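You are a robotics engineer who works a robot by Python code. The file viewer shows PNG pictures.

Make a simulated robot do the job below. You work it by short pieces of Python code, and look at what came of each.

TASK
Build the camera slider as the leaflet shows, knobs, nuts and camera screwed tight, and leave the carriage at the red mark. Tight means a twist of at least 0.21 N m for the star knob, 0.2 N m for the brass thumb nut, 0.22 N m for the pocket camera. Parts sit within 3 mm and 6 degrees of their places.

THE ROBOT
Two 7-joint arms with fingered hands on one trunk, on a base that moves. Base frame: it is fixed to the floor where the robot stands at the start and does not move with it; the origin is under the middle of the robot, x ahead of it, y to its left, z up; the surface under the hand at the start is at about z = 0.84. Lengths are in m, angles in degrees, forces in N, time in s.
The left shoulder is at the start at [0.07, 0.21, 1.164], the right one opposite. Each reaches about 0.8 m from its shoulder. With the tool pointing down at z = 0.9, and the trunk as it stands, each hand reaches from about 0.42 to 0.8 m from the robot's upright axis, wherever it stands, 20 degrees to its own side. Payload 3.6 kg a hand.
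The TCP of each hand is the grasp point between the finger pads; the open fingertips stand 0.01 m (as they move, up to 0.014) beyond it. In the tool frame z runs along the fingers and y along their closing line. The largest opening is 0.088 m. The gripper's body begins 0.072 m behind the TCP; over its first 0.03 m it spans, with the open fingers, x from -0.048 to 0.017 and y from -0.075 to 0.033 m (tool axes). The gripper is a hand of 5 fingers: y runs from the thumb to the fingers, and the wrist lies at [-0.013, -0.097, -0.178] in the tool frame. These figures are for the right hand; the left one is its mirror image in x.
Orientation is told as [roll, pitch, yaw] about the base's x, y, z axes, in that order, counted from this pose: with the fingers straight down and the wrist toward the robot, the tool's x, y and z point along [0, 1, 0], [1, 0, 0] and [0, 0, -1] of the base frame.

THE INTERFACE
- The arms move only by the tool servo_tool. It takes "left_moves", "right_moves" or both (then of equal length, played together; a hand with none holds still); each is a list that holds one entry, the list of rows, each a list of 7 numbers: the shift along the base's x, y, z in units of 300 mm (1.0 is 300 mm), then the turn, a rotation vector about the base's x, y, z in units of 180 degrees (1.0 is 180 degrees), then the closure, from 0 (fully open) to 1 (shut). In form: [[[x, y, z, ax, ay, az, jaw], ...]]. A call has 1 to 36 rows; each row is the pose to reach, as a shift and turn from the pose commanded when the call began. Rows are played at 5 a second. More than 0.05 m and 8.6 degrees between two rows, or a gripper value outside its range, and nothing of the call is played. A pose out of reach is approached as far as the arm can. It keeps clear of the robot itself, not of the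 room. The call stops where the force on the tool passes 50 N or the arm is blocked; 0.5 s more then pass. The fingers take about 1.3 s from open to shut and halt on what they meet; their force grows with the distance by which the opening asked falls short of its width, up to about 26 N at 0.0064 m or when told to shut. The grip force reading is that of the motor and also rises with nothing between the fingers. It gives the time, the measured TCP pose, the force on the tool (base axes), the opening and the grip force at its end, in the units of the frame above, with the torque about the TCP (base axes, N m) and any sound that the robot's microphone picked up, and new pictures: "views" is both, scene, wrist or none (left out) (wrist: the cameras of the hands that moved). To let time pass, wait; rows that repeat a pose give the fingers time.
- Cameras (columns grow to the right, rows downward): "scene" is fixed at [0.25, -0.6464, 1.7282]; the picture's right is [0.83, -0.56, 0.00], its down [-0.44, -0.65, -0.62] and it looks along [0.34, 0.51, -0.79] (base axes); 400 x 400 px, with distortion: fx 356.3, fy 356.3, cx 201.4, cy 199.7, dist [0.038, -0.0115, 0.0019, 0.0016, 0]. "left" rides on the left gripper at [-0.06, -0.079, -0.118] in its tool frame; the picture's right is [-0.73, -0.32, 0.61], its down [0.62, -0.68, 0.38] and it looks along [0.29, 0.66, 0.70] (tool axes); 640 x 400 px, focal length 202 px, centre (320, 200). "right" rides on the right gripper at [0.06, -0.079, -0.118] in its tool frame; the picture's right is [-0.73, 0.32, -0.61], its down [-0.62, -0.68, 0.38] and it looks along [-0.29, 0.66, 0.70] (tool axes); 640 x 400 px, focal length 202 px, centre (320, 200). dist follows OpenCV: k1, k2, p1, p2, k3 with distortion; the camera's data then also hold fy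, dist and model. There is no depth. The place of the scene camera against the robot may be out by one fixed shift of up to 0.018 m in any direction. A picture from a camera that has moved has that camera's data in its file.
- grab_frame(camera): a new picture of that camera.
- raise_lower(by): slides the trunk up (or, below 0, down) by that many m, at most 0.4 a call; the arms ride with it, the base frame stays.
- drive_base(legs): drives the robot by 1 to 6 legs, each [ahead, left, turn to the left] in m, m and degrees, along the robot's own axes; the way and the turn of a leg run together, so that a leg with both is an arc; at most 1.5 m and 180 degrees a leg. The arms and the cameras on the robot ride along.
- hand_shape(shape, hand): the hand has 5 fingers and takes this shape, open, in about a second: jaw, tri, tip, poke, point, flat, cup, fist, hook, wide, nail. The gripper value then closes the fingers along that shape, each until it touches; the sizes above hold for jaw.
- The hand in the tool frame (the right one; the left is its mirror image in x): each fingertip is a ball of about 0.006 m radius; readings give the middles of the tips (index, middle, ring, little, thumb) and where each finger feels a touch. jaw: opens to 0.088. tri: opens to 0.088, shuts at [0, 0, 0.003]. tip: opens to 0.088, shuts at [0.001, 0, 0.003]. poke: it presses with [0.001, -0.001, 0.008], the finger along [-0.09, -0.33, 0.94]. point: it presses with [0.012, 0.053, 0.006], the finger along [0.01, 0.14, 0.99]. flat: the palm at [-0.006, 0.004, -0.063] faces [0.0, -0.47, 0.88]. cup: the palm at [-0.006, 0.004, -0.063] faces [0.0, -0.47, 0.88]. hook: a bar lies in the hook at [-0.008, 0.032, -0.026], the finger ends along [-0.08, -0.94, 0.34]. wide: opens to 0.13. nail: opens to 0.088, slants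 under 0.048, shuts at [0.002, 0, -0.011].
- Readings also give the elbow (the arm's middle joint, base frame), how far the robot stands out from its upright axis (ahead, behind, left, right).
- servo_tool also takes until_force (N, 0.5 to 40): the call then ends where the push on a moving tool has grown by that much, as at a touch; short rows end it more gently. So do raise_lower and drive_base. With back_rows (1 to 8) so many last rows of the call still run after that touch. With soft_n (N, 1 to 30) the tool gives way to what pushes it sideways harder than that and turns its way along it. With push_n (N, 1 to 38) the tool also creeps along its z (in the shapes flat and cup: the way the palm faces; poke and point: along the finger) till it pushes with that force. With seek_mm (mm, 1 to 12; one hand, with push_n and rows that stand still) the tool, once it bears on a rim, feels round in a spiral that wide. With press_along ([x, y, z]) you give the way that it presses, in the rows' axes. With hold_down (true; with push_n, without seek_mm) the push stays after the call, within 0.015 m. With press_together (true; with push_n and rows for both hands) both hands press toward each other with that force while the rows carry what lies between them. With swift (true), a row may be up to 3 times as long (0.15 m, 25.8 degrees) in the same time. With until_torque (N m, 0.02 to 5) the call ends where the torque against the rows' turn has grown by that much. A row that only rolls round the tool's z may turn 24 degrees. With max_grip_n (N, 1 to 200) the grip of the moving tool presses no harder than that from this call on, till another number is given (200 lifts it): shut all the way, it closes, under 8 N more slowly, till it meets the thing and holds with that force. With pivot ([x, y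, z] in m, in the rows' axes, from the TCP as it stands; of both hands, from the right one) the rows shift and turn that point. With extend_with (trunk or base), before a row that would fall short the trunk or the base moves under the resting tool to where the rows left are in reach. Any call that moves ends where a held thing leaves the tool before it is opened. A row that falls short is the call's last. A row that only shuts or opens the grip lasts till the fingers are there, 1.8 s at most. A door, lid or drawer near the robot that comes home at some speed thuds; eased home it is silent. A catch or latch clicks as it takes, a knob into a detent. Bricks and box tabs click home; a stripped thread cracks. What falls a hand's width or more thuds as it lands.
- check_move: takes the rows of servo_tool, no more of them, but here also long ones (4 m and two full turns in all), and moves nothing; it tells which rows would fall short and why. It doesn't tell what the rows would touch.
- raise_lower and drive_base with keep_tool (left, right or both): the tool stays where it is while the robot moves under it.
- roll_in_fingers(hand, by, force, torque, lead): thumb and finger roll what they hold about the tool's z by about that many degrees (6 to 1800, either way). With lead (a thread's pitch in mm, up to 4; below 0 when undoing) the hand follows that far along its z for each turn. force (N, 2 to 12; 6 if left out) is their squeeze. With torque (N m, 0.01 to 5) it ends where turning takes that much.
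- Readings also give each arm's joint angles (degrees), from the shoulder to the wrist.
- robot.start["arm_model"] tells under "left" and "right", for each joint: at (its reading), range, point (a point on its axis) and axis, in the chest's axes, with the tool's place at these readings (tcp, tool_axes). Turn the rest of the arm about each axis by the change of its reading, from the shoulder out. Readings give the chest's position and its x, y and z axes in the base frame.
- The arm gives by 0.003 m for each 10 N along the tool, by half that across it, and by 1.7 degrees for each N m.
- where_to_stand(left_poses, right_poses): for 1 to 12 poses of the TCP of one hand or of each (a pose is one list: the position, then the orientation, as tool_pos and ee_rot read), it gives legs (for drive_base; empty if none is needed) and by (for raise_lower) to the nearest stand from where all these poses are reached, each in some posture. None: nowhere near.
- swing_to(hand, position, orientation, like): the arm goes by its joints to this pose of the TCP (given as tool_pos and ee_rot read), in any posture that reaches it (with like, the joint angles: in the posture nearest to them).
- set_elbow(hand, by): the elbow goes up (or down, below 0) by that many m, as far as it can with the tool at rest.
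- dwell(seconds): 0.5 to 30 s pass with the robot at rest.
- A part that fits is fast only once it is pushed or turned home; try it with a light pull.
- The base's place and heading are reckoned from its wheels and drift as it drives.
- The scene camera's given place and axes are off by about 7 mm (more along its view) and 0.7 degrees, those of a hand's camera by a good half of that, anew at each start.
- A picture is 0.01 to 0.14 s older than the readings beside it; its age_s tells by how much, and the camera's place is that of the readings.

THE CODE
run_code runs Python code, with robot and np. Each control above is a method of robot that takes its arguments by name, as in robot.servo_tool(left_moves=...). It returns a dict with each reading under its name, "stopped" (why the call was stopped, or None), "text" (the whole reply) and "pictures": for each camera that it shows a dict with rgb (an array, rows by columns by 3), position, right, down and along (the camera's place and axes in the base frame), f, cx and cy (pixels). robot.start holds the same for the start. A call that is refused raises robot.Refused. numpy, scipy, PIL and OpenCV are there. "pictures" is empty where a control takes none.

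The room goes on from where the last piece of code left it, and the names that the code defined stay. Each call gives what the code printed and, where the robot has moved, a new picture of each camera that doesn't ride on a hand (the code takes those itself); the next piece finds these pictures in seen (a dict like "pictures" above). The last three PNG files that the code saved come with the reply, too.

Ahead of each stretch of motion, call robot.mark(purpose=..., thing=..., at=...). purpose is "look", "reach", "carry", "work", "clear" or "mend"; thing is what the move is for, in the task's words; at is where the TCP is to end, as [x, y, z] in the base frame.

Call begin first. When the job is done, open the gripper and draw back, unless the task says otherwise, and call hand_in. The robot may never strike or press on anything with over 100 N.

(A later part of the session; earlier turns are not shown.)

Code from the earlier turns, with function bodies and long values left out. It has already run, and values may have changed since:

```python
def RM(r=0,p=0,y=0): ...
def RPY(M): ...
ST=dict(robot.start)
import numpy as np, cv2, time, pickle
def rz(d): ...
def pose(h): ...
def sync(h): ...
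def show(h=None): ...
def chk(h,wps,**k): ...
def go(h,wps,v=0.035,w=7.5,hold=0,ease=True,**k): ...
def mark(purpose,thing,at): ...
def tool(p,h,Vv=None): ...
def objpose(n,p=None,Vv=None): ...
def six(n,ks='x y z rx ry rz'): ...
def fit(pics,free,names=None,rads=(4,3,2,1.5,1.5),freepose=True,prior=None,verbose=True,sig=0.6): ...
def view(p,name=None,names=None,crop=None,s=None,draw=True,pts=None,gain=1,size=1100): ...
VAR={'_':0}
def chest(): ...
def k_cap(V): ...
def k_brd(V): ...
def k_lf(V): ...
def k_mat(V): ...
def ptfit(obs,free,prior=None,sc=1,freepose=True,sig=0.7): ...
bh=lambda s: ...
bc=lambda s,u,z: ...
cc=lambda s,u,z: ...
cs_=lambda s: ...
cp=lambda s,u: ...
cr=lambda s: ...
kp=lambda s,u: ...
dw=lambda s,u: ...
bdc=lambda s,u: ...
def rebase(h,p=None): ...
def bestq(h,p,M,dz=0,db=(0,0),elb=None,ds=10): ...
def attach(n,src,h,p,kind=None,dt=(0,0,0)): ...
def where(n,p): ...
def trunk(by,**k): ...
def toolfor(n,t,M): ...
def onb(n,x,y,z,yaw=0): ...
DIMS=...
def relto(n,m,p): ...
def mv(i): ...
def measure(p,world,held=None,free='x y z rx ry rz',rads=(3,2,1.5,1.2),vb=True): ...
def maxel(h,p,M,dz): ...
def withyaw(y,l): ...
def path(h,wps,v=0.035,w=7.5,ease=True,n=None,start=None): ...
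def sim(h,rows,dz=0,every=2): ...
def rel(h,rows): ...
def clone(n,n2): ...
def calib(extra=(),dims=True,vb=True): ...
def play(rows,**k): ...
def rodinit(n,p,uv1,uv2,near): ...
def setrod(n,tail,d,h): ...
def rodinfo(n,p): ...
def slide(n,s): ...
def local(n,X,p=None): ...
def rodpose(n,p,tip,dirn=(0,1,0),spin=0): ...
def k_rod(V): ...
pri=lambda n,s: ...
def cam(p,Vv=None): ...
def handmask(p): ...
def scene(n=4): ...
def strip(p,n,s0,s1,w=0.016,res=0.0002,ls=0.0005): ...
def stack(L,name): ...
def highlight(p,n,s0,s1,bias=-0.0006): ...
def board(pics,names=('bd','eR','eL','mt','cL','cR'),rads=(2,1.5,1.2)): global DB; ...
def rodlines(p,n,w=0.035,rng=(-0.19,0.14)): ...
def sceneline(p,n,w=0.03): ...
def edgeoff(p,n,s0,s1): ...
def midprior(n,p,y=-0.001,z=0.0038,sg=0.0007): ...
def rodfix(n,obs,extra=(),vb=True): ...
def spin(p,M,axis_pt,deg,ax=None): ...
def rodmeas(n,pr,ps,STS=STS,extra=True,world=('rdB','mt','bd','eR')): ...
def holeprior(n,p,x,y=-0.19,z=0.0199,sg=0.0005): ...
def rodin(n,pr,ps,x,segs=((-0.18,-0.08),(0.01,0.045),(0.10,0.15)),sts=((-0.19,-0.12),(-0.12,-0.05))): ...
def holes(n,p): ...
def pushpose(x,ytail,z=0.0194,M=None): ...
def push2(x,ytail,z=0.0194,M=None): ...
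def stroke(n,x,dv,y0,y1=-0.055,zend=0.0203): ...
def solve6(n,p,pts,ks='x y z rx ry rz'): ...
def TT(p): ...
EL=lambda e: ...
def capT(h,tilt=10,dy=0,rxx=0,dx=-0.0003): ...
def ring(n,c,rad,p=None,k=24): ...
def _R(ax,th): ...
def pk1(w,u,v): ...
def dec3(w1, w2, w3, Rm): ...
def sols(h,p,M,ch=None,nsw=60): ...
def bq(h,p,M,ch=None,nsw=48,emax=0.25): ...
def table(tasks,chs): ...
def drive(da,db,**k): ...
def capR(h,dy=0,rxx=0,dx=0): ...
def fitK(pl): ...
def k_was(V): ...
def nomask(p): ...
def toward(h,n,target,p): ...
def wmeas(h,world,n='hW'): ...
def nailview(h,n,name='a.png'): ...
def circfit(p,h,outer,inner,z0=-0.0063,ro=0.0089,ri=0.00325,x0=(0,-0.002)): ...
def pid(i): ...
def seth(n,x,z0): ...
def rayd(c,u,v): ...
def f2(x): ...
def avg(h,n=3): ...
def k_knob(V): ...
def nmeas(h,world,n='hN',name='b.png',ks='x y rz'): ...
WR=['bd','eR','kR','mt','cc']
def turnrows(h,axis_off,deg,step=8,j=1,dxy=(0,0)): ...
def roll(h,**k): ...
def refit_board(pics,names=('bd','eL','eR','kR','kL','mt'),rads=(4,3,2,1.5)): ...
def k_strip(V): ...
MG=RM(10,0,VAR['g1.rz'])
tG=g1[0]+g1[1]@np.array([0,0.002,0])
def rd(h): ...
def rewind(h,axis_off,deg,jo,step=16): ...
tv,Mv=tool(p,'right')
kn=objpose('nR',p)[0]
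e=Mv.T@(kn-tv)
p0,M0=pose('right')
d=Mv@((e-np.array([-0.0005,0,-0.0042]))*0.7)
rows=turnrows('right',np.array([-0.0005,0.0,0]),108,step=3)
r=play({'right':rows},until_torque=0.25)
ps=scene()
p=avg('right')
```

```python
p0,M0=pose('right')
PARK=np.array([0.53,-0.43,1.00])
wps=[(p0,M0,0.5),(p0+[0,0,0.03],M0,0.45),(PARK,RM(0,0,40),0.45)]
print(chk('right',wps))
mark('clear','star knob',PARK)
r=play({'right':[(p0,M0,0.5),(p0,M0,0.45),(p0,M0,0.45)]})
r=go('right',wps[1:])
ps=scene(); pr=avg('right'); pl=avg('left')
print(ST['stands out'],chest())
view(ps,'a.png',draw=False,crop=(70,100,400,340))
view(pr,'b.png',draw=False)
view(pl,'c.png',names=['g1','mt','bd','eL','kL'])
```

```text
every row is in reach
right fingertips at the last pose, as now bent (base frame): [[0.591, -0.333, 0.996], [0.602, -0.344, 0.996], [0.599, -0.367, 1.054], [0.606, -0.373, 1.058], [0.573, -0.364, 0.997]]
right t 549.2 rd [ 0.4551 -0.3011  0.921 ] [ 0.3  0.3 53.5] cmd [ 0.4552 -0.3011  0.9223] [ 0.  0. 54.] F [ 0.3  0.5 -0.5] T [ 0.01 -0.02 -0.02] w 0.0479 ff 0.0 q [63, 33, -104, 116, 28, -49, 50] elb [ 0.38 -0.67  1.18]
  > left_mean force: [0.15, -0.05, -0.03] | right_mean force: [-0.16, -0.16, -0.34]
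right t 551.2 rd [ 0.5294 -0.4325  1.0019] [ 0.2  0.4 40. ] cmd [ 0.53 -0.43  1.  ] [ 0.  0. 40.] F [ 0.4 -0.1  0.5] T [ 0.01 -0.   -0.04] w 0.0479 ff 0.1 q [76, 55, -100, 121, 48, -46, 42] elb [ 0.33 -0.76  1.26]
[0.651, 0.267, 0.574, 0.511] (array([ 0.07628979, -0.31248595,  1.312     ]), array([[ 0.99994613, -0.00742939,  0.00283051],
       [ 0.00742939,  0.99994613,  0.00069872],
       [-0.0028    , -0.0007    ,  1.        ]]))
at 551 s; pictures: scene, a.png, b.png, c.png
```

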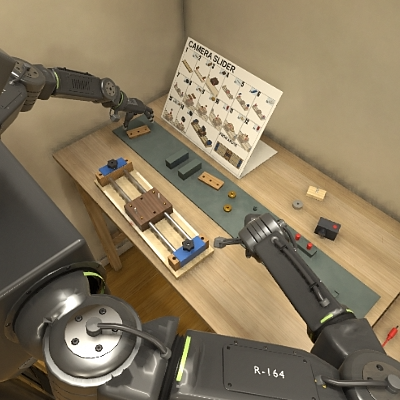

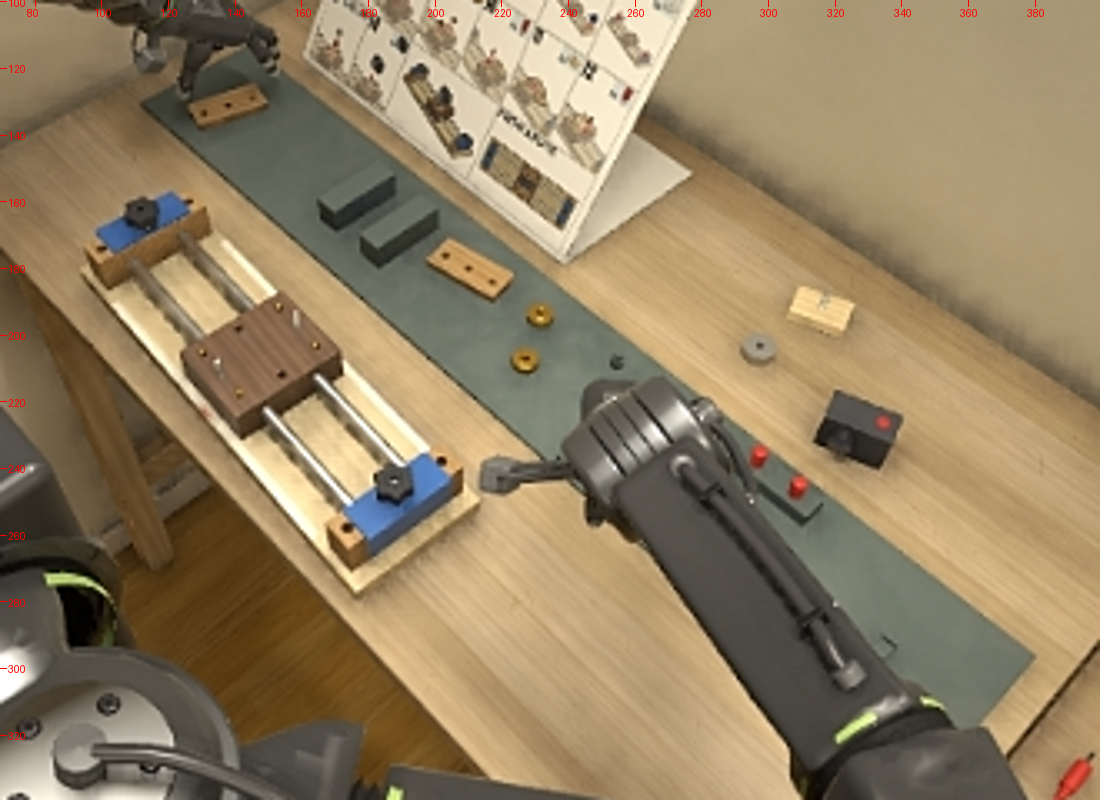

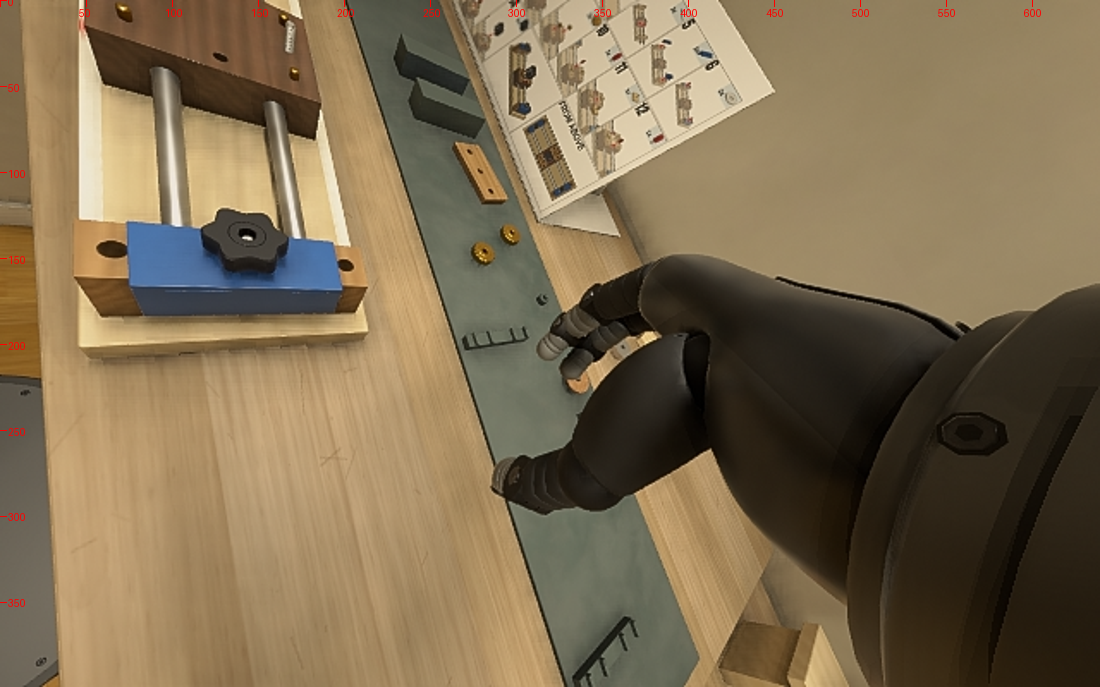

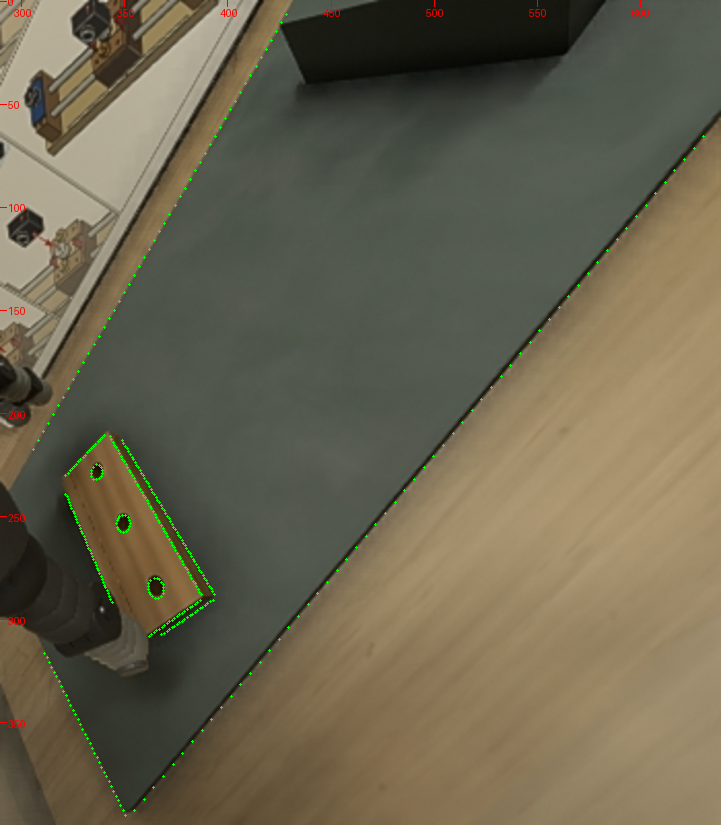

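```python
refit_board([ps,pr],names=('bd','eL','eR','kR','kL','mt','cc'),rads=(6,4,3,2,1.5))
print({k:round(v,4) for k,v in VAR.items() if k.startswith(('bd.','cc.','g1.','g2.'))})
view(pr,'a.png',names=['bd','eL','eR','kL','kR','cc','mt','nR','g2'],crop=(20,0,340,230))
tv,Mv=tool(pl,'left'); tg,Rg=objpose('g1',pl)
print('g1 in tool',Mv.T@(tg-tv), np.round(Mv.T@Rg,3)); print(tG,MG,pose('left'),tv)
print(ST['left_fingertips'])
```

```text
351/bd:142,0.12 351/cc:179,0.18 351/eL:82,0.20 351/eR:54,0.09 351/kL:29,0.25 351/kR:53,0.10 351/mt:134,0.15 354/bd:152,0.80 354/cc:243,0.15 354/eR:172,0.26 354/kR:196,0.22 354/mt:105,0.11
  bd x 461.66(0.14) y -110.93(0.15) rz -2.55(0.04)
{'bd.x': 0.4617, 'bd.y': -0.1109, 'bd.z': 0.8614, 'bd.rz': -2.5471, 'bd.rx': 0.0, 'bd.ry': 0.0, 'cc.x': -0.0003, 'cc.y': -0.0021, 'cc.z': 0.0001, 'cc.rz': 0.2413, 'cc.rx': -0.06, 'cc.ry': 0.1489, 'g1.x': 0.6549, 'g1.y': 0.2099, 'g1.z': 0.8559, 'g1.rz': -14.9245, 'g1.rx': 0.0, 'g1.ry': 0.0, 'g2.x': 0.6851, 'g2.y': -0.1394, 'g2.z': 0.8562, 'g2.rz': -79.5472, 'g2.rx': 0.0, 'g2.ry': 0.0}
g1 in tool [-0.00047403 -0.00344397  0.03925293] [[ 0.014  0.984  0.178]
 [ 1.    -0.014 -0.003]
 [-0.     0.178 -0.984]]
[0.65539268 0.21181045 0.85586461] [[ 0.25363308  0.9662661   0.04472236]
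 [ 0.95158634 -0.25754578  0.16779035]
 [ 0.17364818 -0.         -0.98480775]] (array([0.65539268, 0.20581045, 0.89586461]), array([[ 0.25363308,  0.9662661 ,  0.04472236],
       [ 0.95158634, -0.25754578,  0.16779035],
       [ 0.17364818, -0.        , -0.98480775]])) [0.65652726 0.20265014 0.89456752]
[[-0.0069, 0.0502, 0.0021], [0.0075, 0.0499, 0.0032], [0.0215, -0.0052, -0.0474], [0.0295, -0.0065, -0.0522], [-0.0001, -0.0495, 0.001]]
at 551 s; pictures: a.png
```

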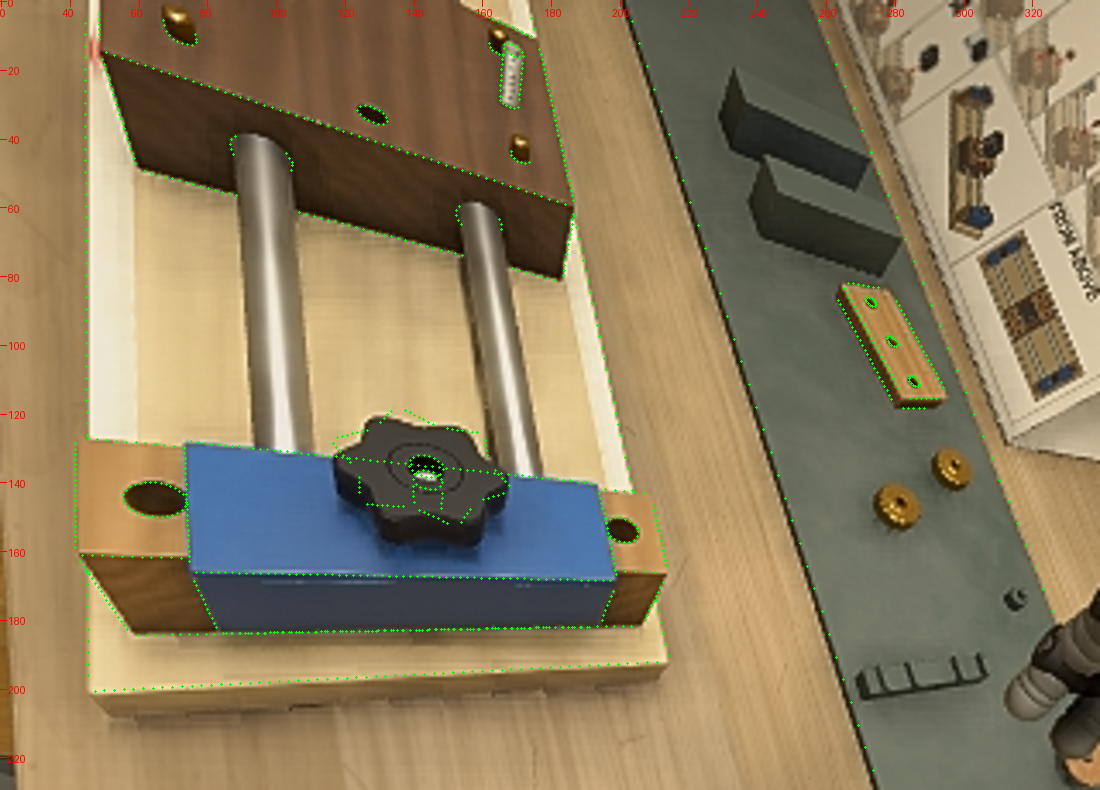

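```python
p0,M0=pose('left'); off=tv-p0
tgt=tG+[0,0,0.0005]-off
mark('reach','guide strip',tgt)
r=go('left',[(tgt+[0,0,0.015],MG,0),(tgt,MG,0)],v=0.02)
pl=avg('left'); measure(pl,['g1','mt'],vb=True)
tv,Mv=tool(pl,'left'); tg,Rg=objpose('g1',pl)
print('g1 in tool',np.round(Mv.T@(tg-tv)*1000,1), np.round(Mv.T@Rg,3), tv-tG)
for i in (0,1,4):
    q=tv+Mv@np.array(ST['left_fingertips'][i]); print(i,np.round(Rg.T@(q-tg)*1000,1))
view(pl,'a.png',names=['g1','mt'],crop=(250,150,450,350))
```

```text
left t 552.3 rd [0.6548 0.2155 0.8567] [ 10.2   0.1 -15.6] cmd [0.6543 0.215  0.8577] [ 10.    0.  -14.9] F [-0.7  0.1 -0.5] T [ 0.03 -0.02  0.01] w 0.088 ff 0.1 q [59, 46, -99, 27, 147, -26, -72] elb [0.34 0.1  1.19]
360/g1:167,0.13 360/mt:138,0.12
  l98 x -1.22(0.11) y -0.36(0.12) z -0.22(0.15) rx -0.08(0.06) ry -0.04(0.08) rz -0.04(0.05)
g1 in tool [-4.4  0.7 -0.5] [[ 0.015  0.984  0.175]
 [ 1.    -0.015 -0.001]
 [ 0.002  0.175 -0.985]] [0.00005214 0.0025157  0.00030411]
0 [49.5 -2.7 -3. ]
1 [49.4 11.6 -1.6]
4 [-50.1   5.3  -0.7]
at 552 s; pictures: scene, a.png
```

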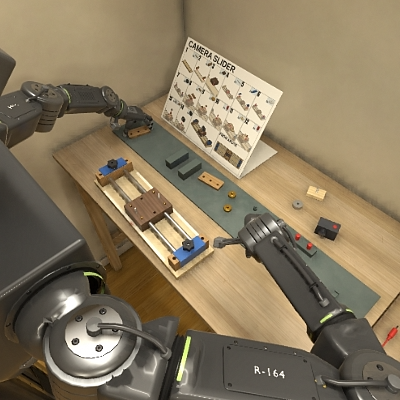

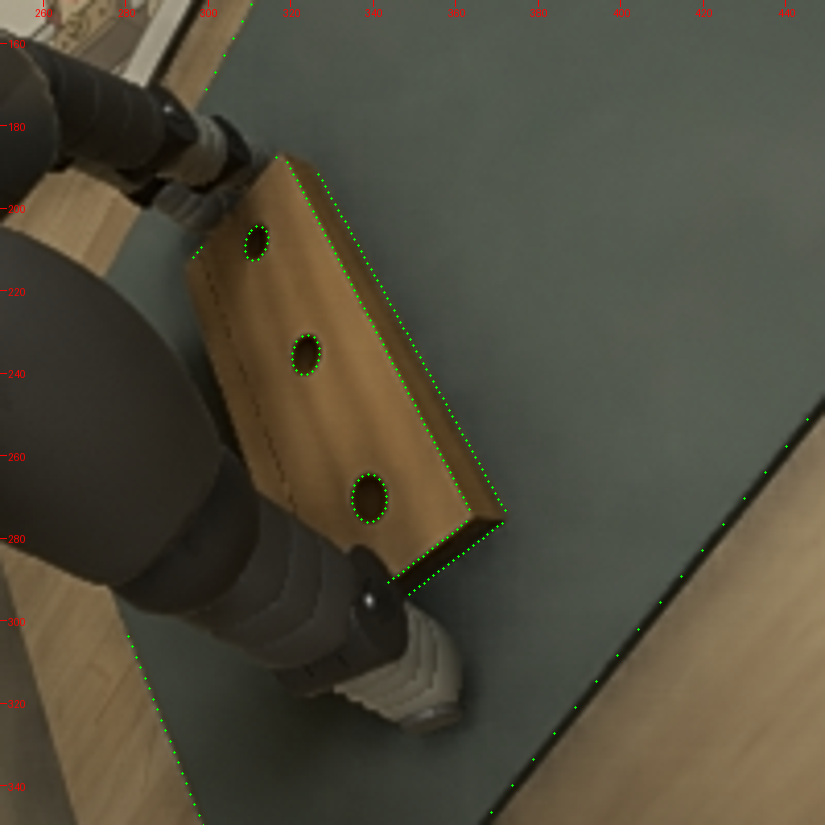

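```python
p0,M0=pose('left')
def tipsin(t,M,tg,Rg,h='left'):
    return [np.round(Rg.T@(t+M@np.array(ST[h+'_fingertips'][i])-tg)*1000,1) for i in (0,1,4)]
from scipy.spatial.transform import Rotation as Rot
def rv(ax,deg): return Rot.from_rotvec(np.array(ax)*np.radians(deg)).as_matrix()
for rl in (0,3,5,7):
  for pt in (-1.3,1.3):
    dR=rv(Rg[:,0],-rl)@rv(Rg[:,1],pt)
    d=Rg@np.array([0.0005,-0.0025,-0.0015])
    print(rl,pt,tipsin(tv+d,dR@Mv,tg,Rg), np.round(RPY(dR@M0),1), bq('left',p0+d,dR@M0)[0])
```

```text
0 -1.3 [array([50.1, -5.2, -3.4]), array([49.9,  9.1, -1.9]), array([-49.6,   2.8,  -3.3])] [ 10.   -1.3 -14.9] 28
0 1.3 [array([49.9, -5.2, -5.6]), array([49.9,  9.1, -4.2]), array([-49.6,   2.8,  -1. ])] [ 10.    1.3 -14.9] 25
3 -1.3 [array([50.1, -5.4, -3. ]), array([49.9,  9.1, -2.3]), array([-49.6,   2.7,  -3.3])] [  7.   -1.3 -14.9] 18
Traceback (most recent call last):
  File "code251", line 10, in <module>
    print(rl,pt,tipsin(tv+d,dR@Mv,tg,Rg), np.round(RPY(dR@M0),1), bq('left',p0+d,dR@M0)[0])
                                                                  ~~~~~~~~~~~~~~~~~~~~~^^^
TypeError: 'NoneType' object is not subscriptable
at 552 s; pictures: none, as the robot has not moved
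```

```python
dR=rv(Rg[:,0],-1)@rv(Rg[:,1],-1.3); d=Rg@np.array([0.0005,-0.0022,-0.0014])
M1=dR@M0; p1=p0+d
r=play({'left':[(p0+d*0.5,M1,0),(p1,M1,0),(p1,M1,0.03),(p1,M1,1),(p1,M1,1)]},max_grip_n=10); show('left')
pl=avg('left'); measure(pl,['mt'],vb=True)
fit([pl],six('g1','x y z rz'),names=['g1'],rads=(3,2,1.5),freepose=False)
tv,Mv=tool(pl,'left'); tg,Rg=objpose('g1',pl)
print('g1 in tool',np.round(Mv.T@(tg-tv)*1000,1)); print(tipsin(tv,Mv,tg,Rg))
view(pl,'a.png',names=['g1','mt'],crop=(250,150,450,350))
```

```text
left t 554.4 rd [0.6529 0.2136 0.8559] [  9.4  -1.2 -15.5] cmd [0.6542 0.2127 0.8563] [  9.   -1.3 -14.9] F [0.  0.7 0.8] T [ 0.01  0.03 -0.01] w 0.0764 ff 10.0 q [58, 47, -97, 29, 148, -25, -73] elb [0.33 0.11 1.19]
  > left_mean force: [0.05, 0.0, 0.37] | left_touch: [[-0.0076, 0.0403, 0.0009], [0.0081, 0.0403, 0.0036], -, -, [0.0, -0.0399, -0.0001]] | right_mean force: [-0.08, 0.1, 0.02]
left t 554.4 rd [0.6529 0.2136 0.8559] [  9.4  -1.2 -15.5] cmd [0.6542 0.2127 0.8563] [  9.   -1.3 -14.9] F [0.  0.7 0.8] T [ 0.01  0.03 -0.01] w 0.0764 ff 10.0 q [58, 47, -97, 29, 148, -25, -73] elb [0.33 0.11 1.19]
  > left_mean force: [0.05, 0.0, 0.37] | left_touch: [[-0.0076, 0.0403, 0.0009], [0.0081, 0.0403, 0.0036], -, -, [0.0, -0.0399, -0.0001]] | right_mean force: [-0.08, 0.1, 0.02]
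Traceback (most recent call last):
  File "code252", line 4, in <module>
    pl=avg('left'); measure(pl,['mt'],vb=True)
                    ~~~~~~~^^^^^^^^^^^^^^^^^^^
  File "code37", line 10, in measure
    if world: fit([p],[],names=world,rads=rads,verbose=2 if vb else False)
              ~~~^^^^^^^^^^^^^^^^^^^^^^^^^^^^^^^^^^^^^^^^^^^^^^^^^^^^^^^^^
  File "code63", line 9, in cam
    return _cam(p,Vv)
TypeError: rv() missing 1 required positional argument: 'deg'
at 554 s; pictures: scene
```

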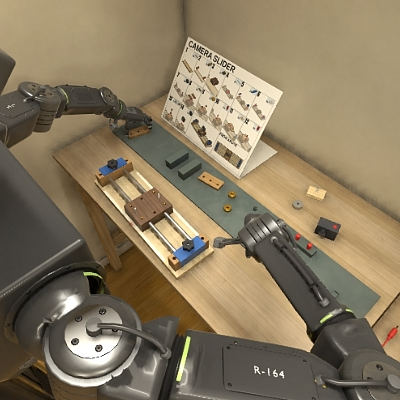

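```python
import dis,types
def names_of(co):
    s=set(co.co_names)
    for c in co.co_consts:
        if isinstance(c,types.CodeType): s|=names_of(c)
    return s
G=globals()
fs={k:v for k,v in G.items() if isinstance(v,types.FunctionType) and v.__code__.co_filename.startswith('code')}
for nm in ('rv','rd','Rot','rl','pt','off','tgt','PARK','KC','kn','tb','Rb','rewind','tipsin','fs','G'):
    print(nm,[k for k,v in fs.items() if nm in names_of(v.__code__)])
for k,v in fs.items():
    if 'rv' in names_of(v.__code__):
        ins=[i for i in dis.get_instructions(v)]
        for n,i in enumerate(ins):
            if i.argval=='rv': print(k,[ (j.opname[:9],j.argrepr) for j in ins[n:n+16]])
print(sorted(fs))
```

```text
rv ['cam', 'rodpose', 'spin']
rd []
Rot ['RM', 'RPY', 'path', 'rel', 'ik', 'rv', 'rebase', 'where', 'relto', '_R']
rl []
pt []
off []
tgt []
PARK []
KC []
kn []
tb []
Rb []
rewind []
tipsin []
fs []
G []
cam [('LOAD_GLOB', 'rv + NULL'), ('LOAD_GLOB', 'np'), ('LOAD_ATTR', 'radians + NULL|self'), ('LOAD_FAST', 'g'), ('PUSH_NULL', ''), ('LOAD_FAST', 'k'), ('LOAD_CONS', "'rx'"), ('BINARY_OP', '+'), ('LOAD_CONS', '0'), ('CALL', ''), ('LOAD_FAST', 'g'), ('PUSH_NULL', ''), ('LOAD_FAST', 'k'), ('LOAD_CONS', "'ry'"), ('BINARY_OP', '+'), ('LOAD_CONS', '0')]
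rodpose [('LOAD_GLOB', 'rv + NULL'), ('LOAD_FAST', 'dirn'), ('LOAD_GLOB', 'np'), ('LOAD_ATTR', 'radians + NULL|self'), ('LOAD_FAST', 'spin'), ('CALL', ''), ('BINARY_OP', '*'), ('CALL', ''), ('LOAD_GLOB', 'rv + NULL'), ('LOAD_FAST', 'ax'), ('LOAD_GLOB', 'np'), ('LOAD_ATTR', 'linalg'), ('LOAD_ATTR', 'norm + NULL|self'), ('LOAD_FAST', 'ax'), ('CALL', ''), ('BINARY_OP', '/')]
rodpose [('LOAD_GLOB', 'rv + NULL'), ('LOAD_FAST', 'ax'), ('LOAD_GLOB', 'np'), ('LOAD_ATTR', 'linalg'), ('LOAD_ATTR', 'norm + NULL|self'), ('LOAD_FAST', 'ax'), ('CALL', ''), ('BINARY_OP', '/'), ('LOAD_GLOB', 'np'), ('LOAD_ATTR', 'arcsin + NULL|self'), ('LOAD_GLOB', 'np'), ('LOAD_ATTR', 'linalg'), ('LOAD_ATTR', 'norm + NULL|self'), ('LOAD_FAST', 'ax'), ('CALL', ''), ('CALL', '')]
spin [('LOAD_GLOB', 'rv + NULL'), ('LOAD_FAST', 'ax'), ('LOAD_GLOB', 'np'), ('LOAD_ATTR', 'radians + NULL|self'), ('LOAD_FAST', 'deg'), ('CALL', ''), ('BINARY_OP', '*'), ('CALL', ''), ('STORE_FAS', 'Rr, axis_pt'), ('LOAD_FAST', 'Rr, p'), ('LOAD_FAST', 'axis_pt'), ('BINARY_OP', '-'), ('BINARY_OP', '@'), ('BINARY_OP', '+'), ('LOAD_FAST', 'Rr, M'), ('BINARY_OP', '@')]
['AB', 'EL', 'RM', 'RPY', 'T', 'TT', '_R', '_hm', 'attach', 'avg', 'bc', 'bdc', 'best', 'bestq', 'bh', 'board', 'bq', 'calib', 'cam', 'capR', 'capT', 'cc', 'chest', 'chestT', 'circfit', 'clone', 'cp', 'cr', 'cs_', 'dec3', 'drive', 'dw', 'edgeoff', 'f', 'f2', 'fakecam', 'fitK', 'fk', 'handmask', 'highlight', 'hline', 'holeprior', 'holes', 'ik', 'k_blk', 'k_brd', 'k_cap', 'k_car', 'k_knob', 'k_lf', 'k_mat', 'k_rod', 'k_strip', 'k_was', 'kp', 'local', 'lp', 'manifold', 'margin', 'maxel', 'measure', 'midprior', 'mv', 'nailview', 'names_of', 'nmeas', 'nomask', 'onb', 'onz', 'options', 'path', 'pid', 'pk1', 'play', 'pri', 'proj', 'ptfit', 'push2', 'pushpose', 'ray', 'rayd',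 'rd', 'rebase', 'refit_board', 'rel', 'relto', 'rewind', 'ring', 'rodfix', 'rodin', 'rodinfo', 'rodinit', 'rodlines', 'rodmeas', 'rodpose', 'roll', 'rv', 'save', 'scene', 'sceneline', 'score', 'seth', 'setrod', 'sim', 'slide', 'sols', 'solve6', 'spin', 'stack', 'strip', 'stroke', 'swing', 'table', 'tipsin', 'tochest', 'toolfor', 'top', 'toward', 'tri', 'trunk', 'turnrows', 'warp', 'where', 'withyaw', 'wmeas']
at 554 s; pictures: none, as the robot has not moved
```

```python
def rv(v): return Rot.from_rotvec(v).as_matrix()
def rax(ax,deg): return Rot.from_rotvec(np.array(ax,float)*np.radians(deg)).as_matrix()
fs={k:v for k,v in list(G.items()) if isinstance(v,types.FunctionType)}
print([(k,v.__code__.co_filename) for k,v in fs.items() if not v.__code__.co_filename.startswith('code')])
USED=set()
for k,v in fs.items(): USED|=names_of(v.__code__)
for nm in ('rv','rd','rl','pt','off','tgt','PARK','KC','kn','tb','Rb','d','p','r','f','ps','pr','pl','e','tg','Rg','tv','Mv','G','q','i','k','v','n','nm','ins'):
    u=[k for k,v in fs.items() if nm in names_of(v.__code__)]
    if u: print(nm,u)
print(sorted(n for n in USED if n in G and not isinstance(G[n],(types.FunctionType,types.ModuleType))))
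```

```text
rv ['tool', 'mount', 'cam', 'objpose', 'rodpose', 'spin']
r ['nailview']
f ['f2']
pr ['stroke']
['AM', 'CALP', 'CAM', 'CAMR', 'CMD', 'DB', 'DIMS', 'EA', 'EB', 'JAW', 'KIND', 'LIVE', 'LO', 'LOG', 'MP', 'MP2', 'NOM', 'OBJ', 'P', 'PICS', 'PchipInterpolator', 'R0', 'Rot', 'S0P', 'SIGP', 'SIGR', 'ST', 'STAND', 'STOP', 'STOPPOSE', 'Spy', 'U', 'V', 'VAR', 'WB', 'WCAM', 'Z', 'mask', 'outer', 'pr', 'r', 'robot', 'seeds', 'seen', 'statics', 'x']
at 554 s; pictures: none, as the robot has not moved
```

```python
pl=avg('left'); measure(pl,['mt'],vb=True)
fit([pl],six('g1','x y z rz'),names=['g1'],rads=(3,2,1.5),freepose=False)
tv,Mv=tool(pl,'left'); tg,Rg=objpose('g1',pl)
print('g1 in tool',np.round(Mv.T@(tg-tv)*1000,1)); print(tipsin(tv,Mv,tg,Rg))
view(pl,'a.png',names=['g1','mt'],crop=(250,150,450,350))
```

```text
366/mt:141,0.05
  l99 x 0.82(0.12) y 0.78(0.44) z -1.23(0.28) rx 0.07(0.08) ry 0.09(0.09) rz 0.04(0.05)
366/g1:143,0.08
  g1 x 655.60(0.28) y 210.35(0.22) z 855.78(0.42) rz -15.59(0.22)
g1 in tool [-1.6  0.8 -0.7]
[array([43.8, -4.6, -4. ]), array([43.3, 10. , -2. ]), array([-44.7,   2.3,  -4.6])]
at 554 s; pictures: a.png
```

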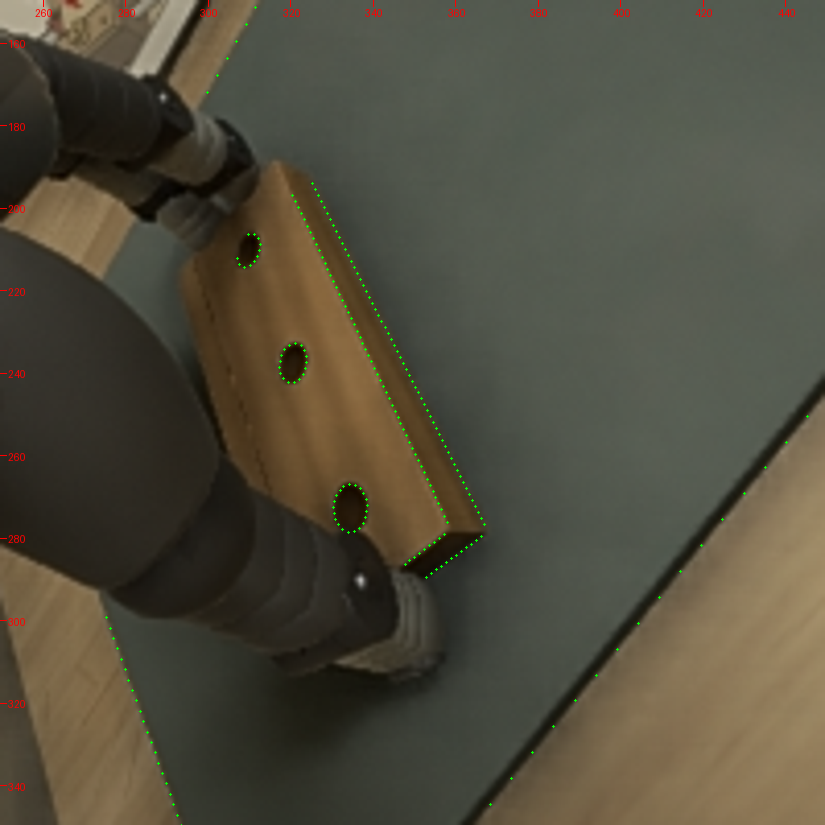

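```python
attach('hG','g1','left',pl)
print(DIMS if len(str(DIMS))<1500 else list(DIMS))
print({k:round(v,4) for k,v in VAR.items() if k.startswith(('car.','strip.','cc.'))})
print(onb('cc',-0.040,0,0.036+0.009+0.024,-90))
t,M=onb('cc',-0.040,0,0.0365+0.009+0.024,-90)
pt_,Mt=toolfor('hG',t,M); print(pt_,RPY(Mt), bq('left',pt_,Mt))
p0,M0=pose('left')
wps=[(p0+[0,0,0.02],M0,1),(np.array([0.60,0.13,0.975]),RM(8,0,-35),1),(pt_+[0.02,0.04,0.04],Mt,1),(pt_,Mt,1)]
chk('left',wps)
```

```text
['blk.L', 'blk.W', 'blk.H', 'blk.d', 'blk.g', 'blk.rd', 'blk.rs', 'blk.h', 'car.L', 'car.W', 'car.H', 'car.s', 'car.sh', 'car.p', 'car.o', 'car.h', 'car.sr', 'car.pr', 'car.or', 'car.rr', 'cap.L', 'cap.y0', 'cap.y1', 'cap.r', 'cap.H', 'brd.L', 'brd.W', 'brd.s', 'brd.sh', 'brd.dr']
{'car.L': 0.1095, 'car.W': 0.0898, 'car.H': 0.0358, 'car.s': 0.0401, 'car.sh': 0.019, 'car.sr': 0.0029, 'car.p': 0.028, 'car.ph': 0.005, 'car.pr': 0.0029, 'car.o': 0.0329, 'car.or': 0.0036, 'car.h': 0.0178, 'car.rr': 0.0066, 'cc.x': -0.0003, 'cc.y': -0.0021, 'cc.z': 0.0001, 'cc.rz': 0.2413, 'cc.rx': -0.06, 'cc.ry': 0.1489}
(array([ 0.42147813, -0.11134702,  0.93060508]), array([[-0.04023225,  0.99918686,  0.00264322],
       [-0.99918982, -0.04023483,  0.00093104],
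       [ 0.00103663, -0.00260362,  0.99999607]]))
[ 0.42318348 -0.11064649  0.93061744] [  9.33294913  -1.12537362 -92.35172326] (24, [7, 63, -35, 120, 82, -54, -65], [0.18, 0.16, 1.16])
at 554 s; pictures: scene
```

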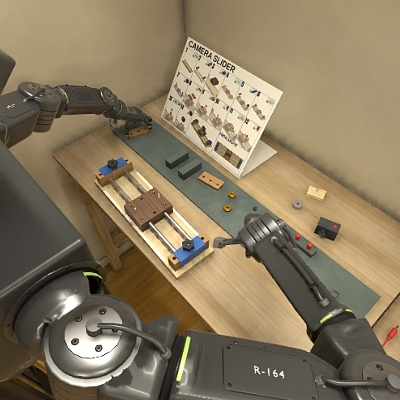

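```python
print(chk('left',wps))
mark('carry','guide strip',pt_)
r=go('left',wps)
pl=avg('left'); measure(pl,['cc','bd','eR','kR'],held='hG',vb=True); relto('hG','cc',pl)
view(pl,'a.png',names=['hG','cc','bd','eR','kR'],crop=(220,120,460,350))
```

```text
every row is in reach
left fingertips at the last pose, as now bent (base frame): [[0.431, -0.092, 0.928], [0.446, -0.091, 0.929], [0.445, -0.04, 0.984], [0.453, -0.039, 0.99], [0.429, -0.004, 0.927]]
left t 559.3 rd [ 0.4212 -0.1098  0.9316] [  9.4  -1.  -92.9] cmd [ 0.4232 -0.1106  0.9306] [  9.3  -1.1 -92.4] F [ 0.2 -0.7 -0.2] T [0.04 0.   0.  ] w 0.0748 ff 9.8 q [73, 71, -114, 120, 96, -27, -65] elb [0.26 0.18 1.27]
  > left_touch: [[-0.0075, 0.0397, 0.0008], [0.0072, 0.04, 0.0028], -, -, [0.0005, -0.0402, 0.0003]]
369/bd:89,0.58 369/cc:275,0.23 369/eR:83,0.21 369/kR:28,0.29
  l100 x -0.03(0.14) y -1.00(0.10) z -0.51(0.19) rx 0.14(0.06) ry 0.00(0.08) rz 0.03(0.05)
369/hG:128,0.16
  hG x -2.19(0.31) y -0.02(0.37) z -1.83(0.65) rx -1.34(1.61) ry 0.74(0.56) rz 0.23(0.43)
hG in cc [-41.81  -0.28  70.64] [ -1.33   0.99 -90.42]
at 559 s; pictures: scene, a.png
```

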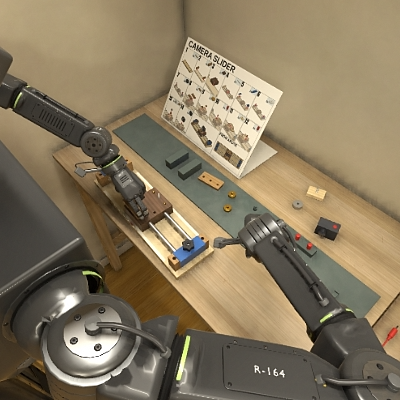

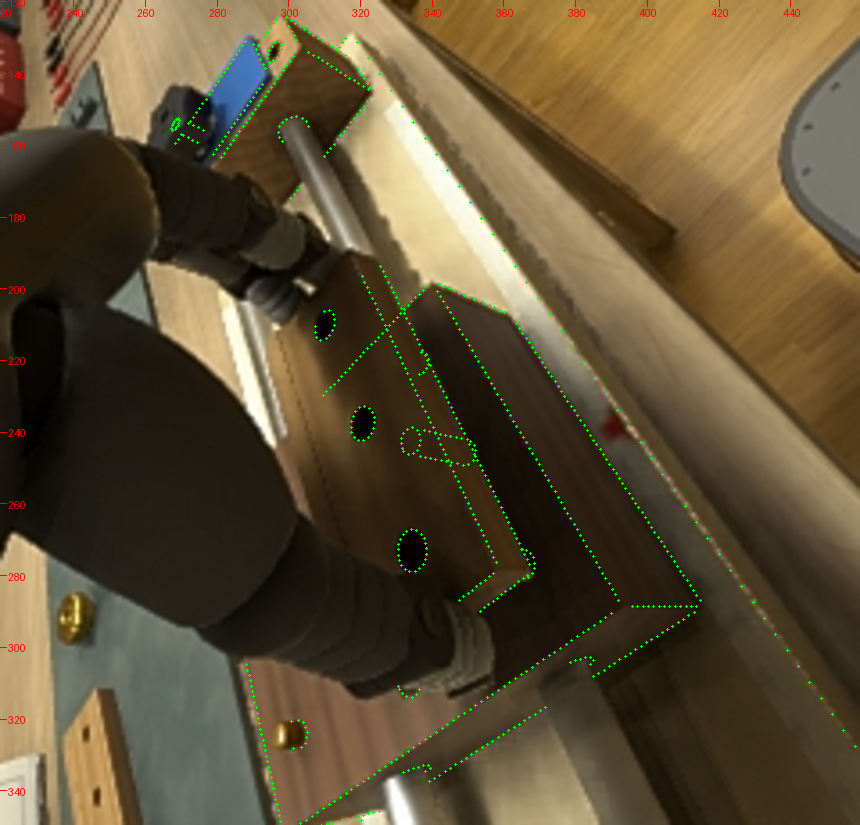

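```python
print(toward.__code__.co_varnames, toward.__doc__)
def aim(h,n,on,xyz,yaw,pic,fixrot=True):
    # command that brings held n to the given pose on 'on', relative to the present command
    t,M=onb(on,*xyz,yaw)
    tv,Mv=tool(pic,h); to,Ro=objpose(n,pic); p0,M0=pose(h)
    dR=M@Ro.T if fixrot else np.eye(3)
    tn=t+dR@(tv-to)
    return p0+(tn-tv),dR@M0
for k in ('hG.rx','hG.ry'): VAR[k]*=0.5
p1,M1=aim('left','hG','cc',(-0.0401,0,0.0358+0.019+0.009+0.002),-90,pl)
print(p1-pose('left')[0],RPY(M1))
r=go('left',[(p1,M1,1)],v=0.003,hold=1)
pl=avg('left'); measure(pl,['cc','bd','eR','kR'],held='hG',free='x y z rz',vb=True); relto('hG','cc',pl)
view(pl,'a.png',names=['hG','cc','bd','eR','kR'],crop=(260,170,430,350),gain=1.6)
```

```text
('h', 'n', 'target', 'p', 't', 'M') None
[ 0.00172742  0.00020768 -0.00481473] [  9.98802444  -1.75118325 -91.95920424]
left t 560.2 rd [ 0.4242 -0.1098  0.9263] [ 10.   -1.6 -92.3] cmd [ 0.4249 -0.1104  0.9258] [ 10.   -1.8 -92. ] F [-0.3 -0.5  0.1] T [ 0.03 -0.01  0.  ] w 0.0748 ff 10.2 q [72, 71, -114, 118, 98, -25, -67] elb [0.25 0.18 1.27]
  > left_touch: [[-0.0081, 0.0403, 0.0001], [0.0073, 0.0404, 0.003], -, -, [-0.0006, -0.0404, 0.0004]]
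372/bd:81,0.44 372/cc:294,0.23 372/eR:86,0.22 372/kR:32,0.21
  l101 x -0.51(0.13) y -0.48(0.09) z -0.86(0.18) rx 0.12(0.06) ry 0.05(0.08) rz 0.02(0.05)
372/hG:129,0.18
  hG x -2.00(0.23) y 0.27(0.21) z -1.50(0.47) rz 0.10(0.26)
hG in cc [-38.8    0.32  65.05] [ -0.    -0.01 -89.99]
at 560 s; pictures: scene, a.png
```

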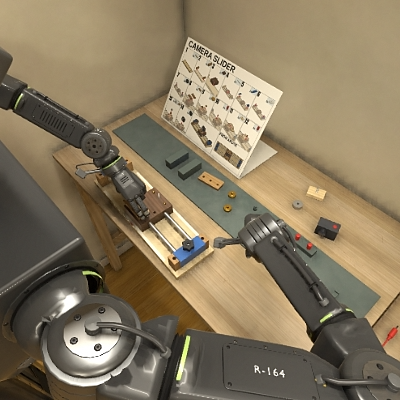

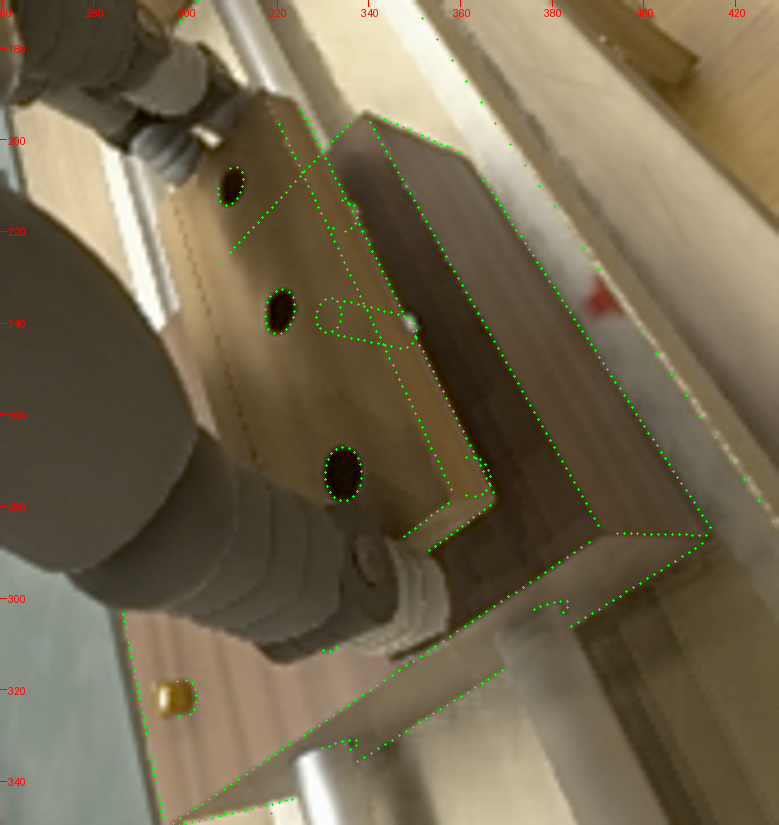

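```python
p0,M0=pose('left'); d=np.array([-0.0010,-0.0002,0])
mark('carry','guide strip',p0+d+[0,0,-0.020])
rows=[(p0+d,M0,1) for i in range(14)]
r=play({'left':rows},push_n=2.5,press_along=[0,0,-1]); sync('left'); print(r['stopped'])
pl=avg('left'); measure(pl,['cc','bd','eR','kR'],held='hG',free='x y z rz',vb=True); relto('hG','cc',pl)
view(pl,'a.png',names=['hG','cc','bd','eR','kR'],crop=(260,170,430,350),gain=1.6)
```

```text
left t 563.3 rd [ 0.4233 -0.1092  0.9165] [ 10.   -1.6 -92.3] cmd [ 0.4233 -0.1092  0.9165] [ 10.   -1.6 -92.3] F [ 0.3  0.5 -0.1] T [-0.03  0.03 -0.03] w 0.0742 ff 9.2 q [70, 70, -114, 117, 98, -24, -68] elb [0.26 0.18 1.26]
  > left_mean force: [-0.1, -0.14, -0.11] | left_touch: [[-0.007, 0.0393, 0.0009], [0.0075, 0.0401, 0.0029], -, -, [-0.0004, -0.0397, 0.0001]] | right_mean force: [0.14, 0.0, 0.21]
None
375/bd:77,0.37 375/cc:300,0.25 375/eR:88,0.22 375/kR:32,0.27
  l102 x -0.10(0.11) y -1.43(0.09) z -0.31(0.17) rx 0.09(0.05) ry -0.01(0.07) rz 0.07(0.05)
375/hG:138,0.24
  hG x -1.95(0.24) y -0.13(0.22) z -1.79(0.52) rz -0.24(0.25)
hG in cc [-39.76   0.29  55.67] [  0.06  -0.01 -90.32]
at 563 s; pictures: scene, a.png
```

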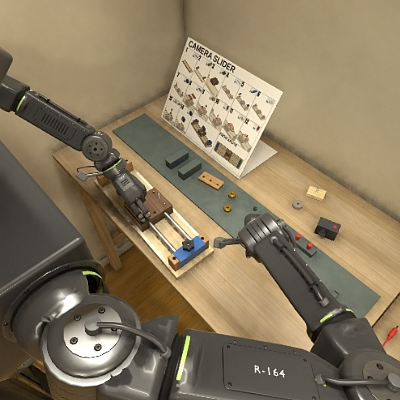

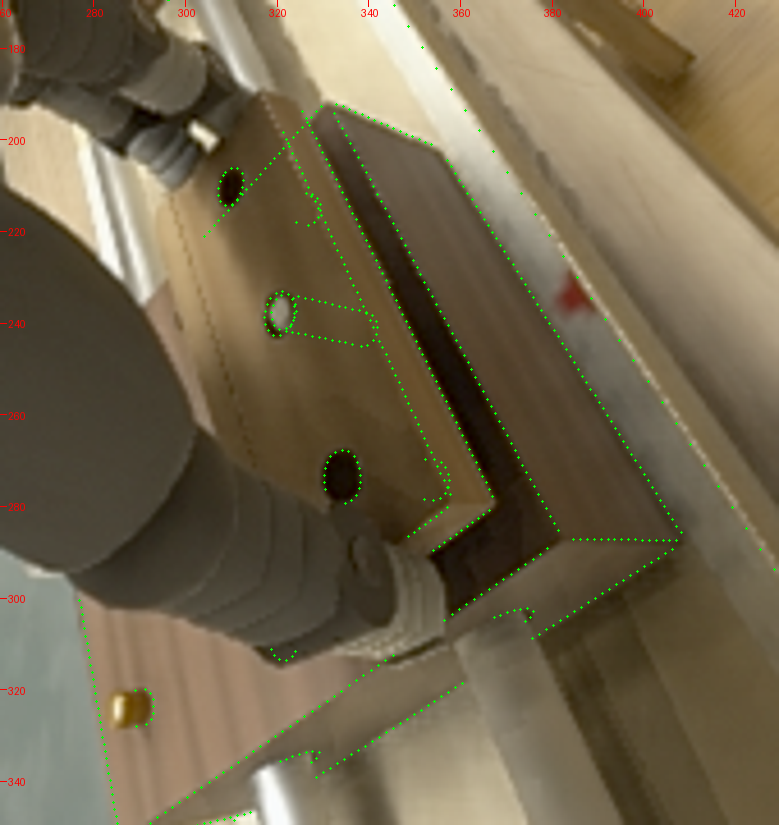

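```python
p0,M0=pose('left'); M1=rz(0.25)@M0
rows=[(p0+[-0.0002,-0.0002,-0.002*i],M1,1) for i in range(1,8)]
r=play({'left':rows},until_force=4); print(r['stopped'])
pl=avg('left'); measure(pl,['cc','bd','eR','kR'],held='hG',free='x y z rx ry rz',vb=True); relto('hG','cc',pl)
view(pl,'a.png',names=['hG','cc','bd','eR','kR'],crop=(260,170,430,350),gain=1.6)
```

```text
left t 565.4 rd [ 0.4242 -0.1101  0.9063] [ 10.   -1.6 -92.3] cmd [ 0.4242 -0.1101  0.9063] [ 10.   -1.6 -92.3] F [-0.9  0.   1. ] T [ 0.09 -0.02 -0.01] w 0.0743 ff 10.1 q [69, 69, -114, 116, 98, -23, -69] elb [0.26 0.17 1.26]
STOPPED: stopped in row 7 (left hand): the force on the tool changed by as much as was asked; the commanded pose now lies on the row's line, as far along as the tool got
  > left_touch: [[-0.0076, 0.0406, 0.0007], [0.0073, 0.0397, 0.003], -, -, [-0.0004, -0.041, 0.0011]] | stopped in row 7 (left hand): the force on the tool changed by as much as was asked; the commanded pose now lies on the row's line, as far along as the tool got
stopped in row 7 (left hand): the force on the tool changed by as much as was asked; the commanded pose now lies on the row's line, as far along as the tool got
378/bd:27,0.79 378/cc:310,0.19 378/eR:91,0.34 378/kR:32,0.18
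  l103 x -1.17(0.12) y -1.04(0.08) z -0.81(0.17) rx 0.05(0.05) ry 0.04(0.08) rz 0.34(0.05)
378/hG:135,0.12
  hG x -1.98(0.37) y -0.50(0.45) z -1.91(0.84) rx -1.46(1.30) ry 0.63(0.70) rz -0.10(0.49)
hG in cc [-39.57   0.12  45.49] [ -0.84   0.27 -89.91]
at 565 s; pictures: scene, a.png
```

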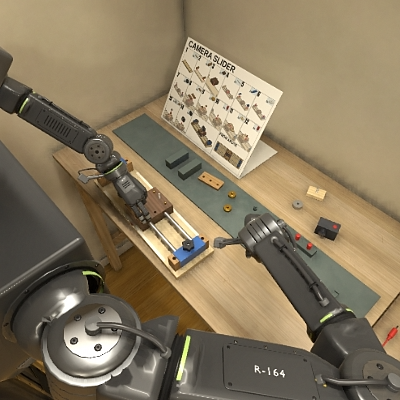

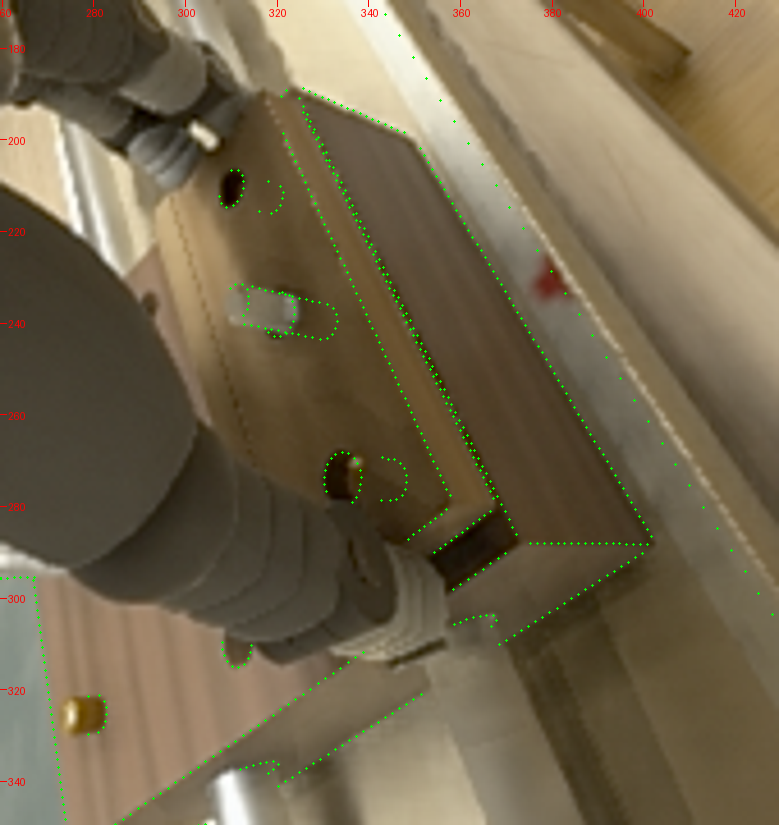

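```python
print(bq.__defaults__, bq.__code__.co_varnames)
print(chest()[0], ST['trunk travel left (down, up)'], ST['robot x, y, heading'], ST['stands out'])
import time
t0=time.time(); print(bq('left',np.array([0.6851,-0.1394,0.857]),RM(-10,0,100),np.array([0.13,-0.38,1.38]))); print(time.time()-t0)
```

```text
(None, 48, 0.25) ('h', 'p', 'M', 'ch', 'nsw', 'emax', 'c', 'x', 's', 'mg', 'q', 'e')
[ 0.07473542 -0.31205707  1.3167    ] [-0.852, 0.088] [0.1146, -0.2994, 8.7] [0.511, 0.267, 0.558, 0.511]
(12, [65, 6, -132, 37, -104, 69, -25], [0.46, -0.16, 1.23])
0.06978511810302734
at 565 s; pictures: none, as the robot has not moved
```

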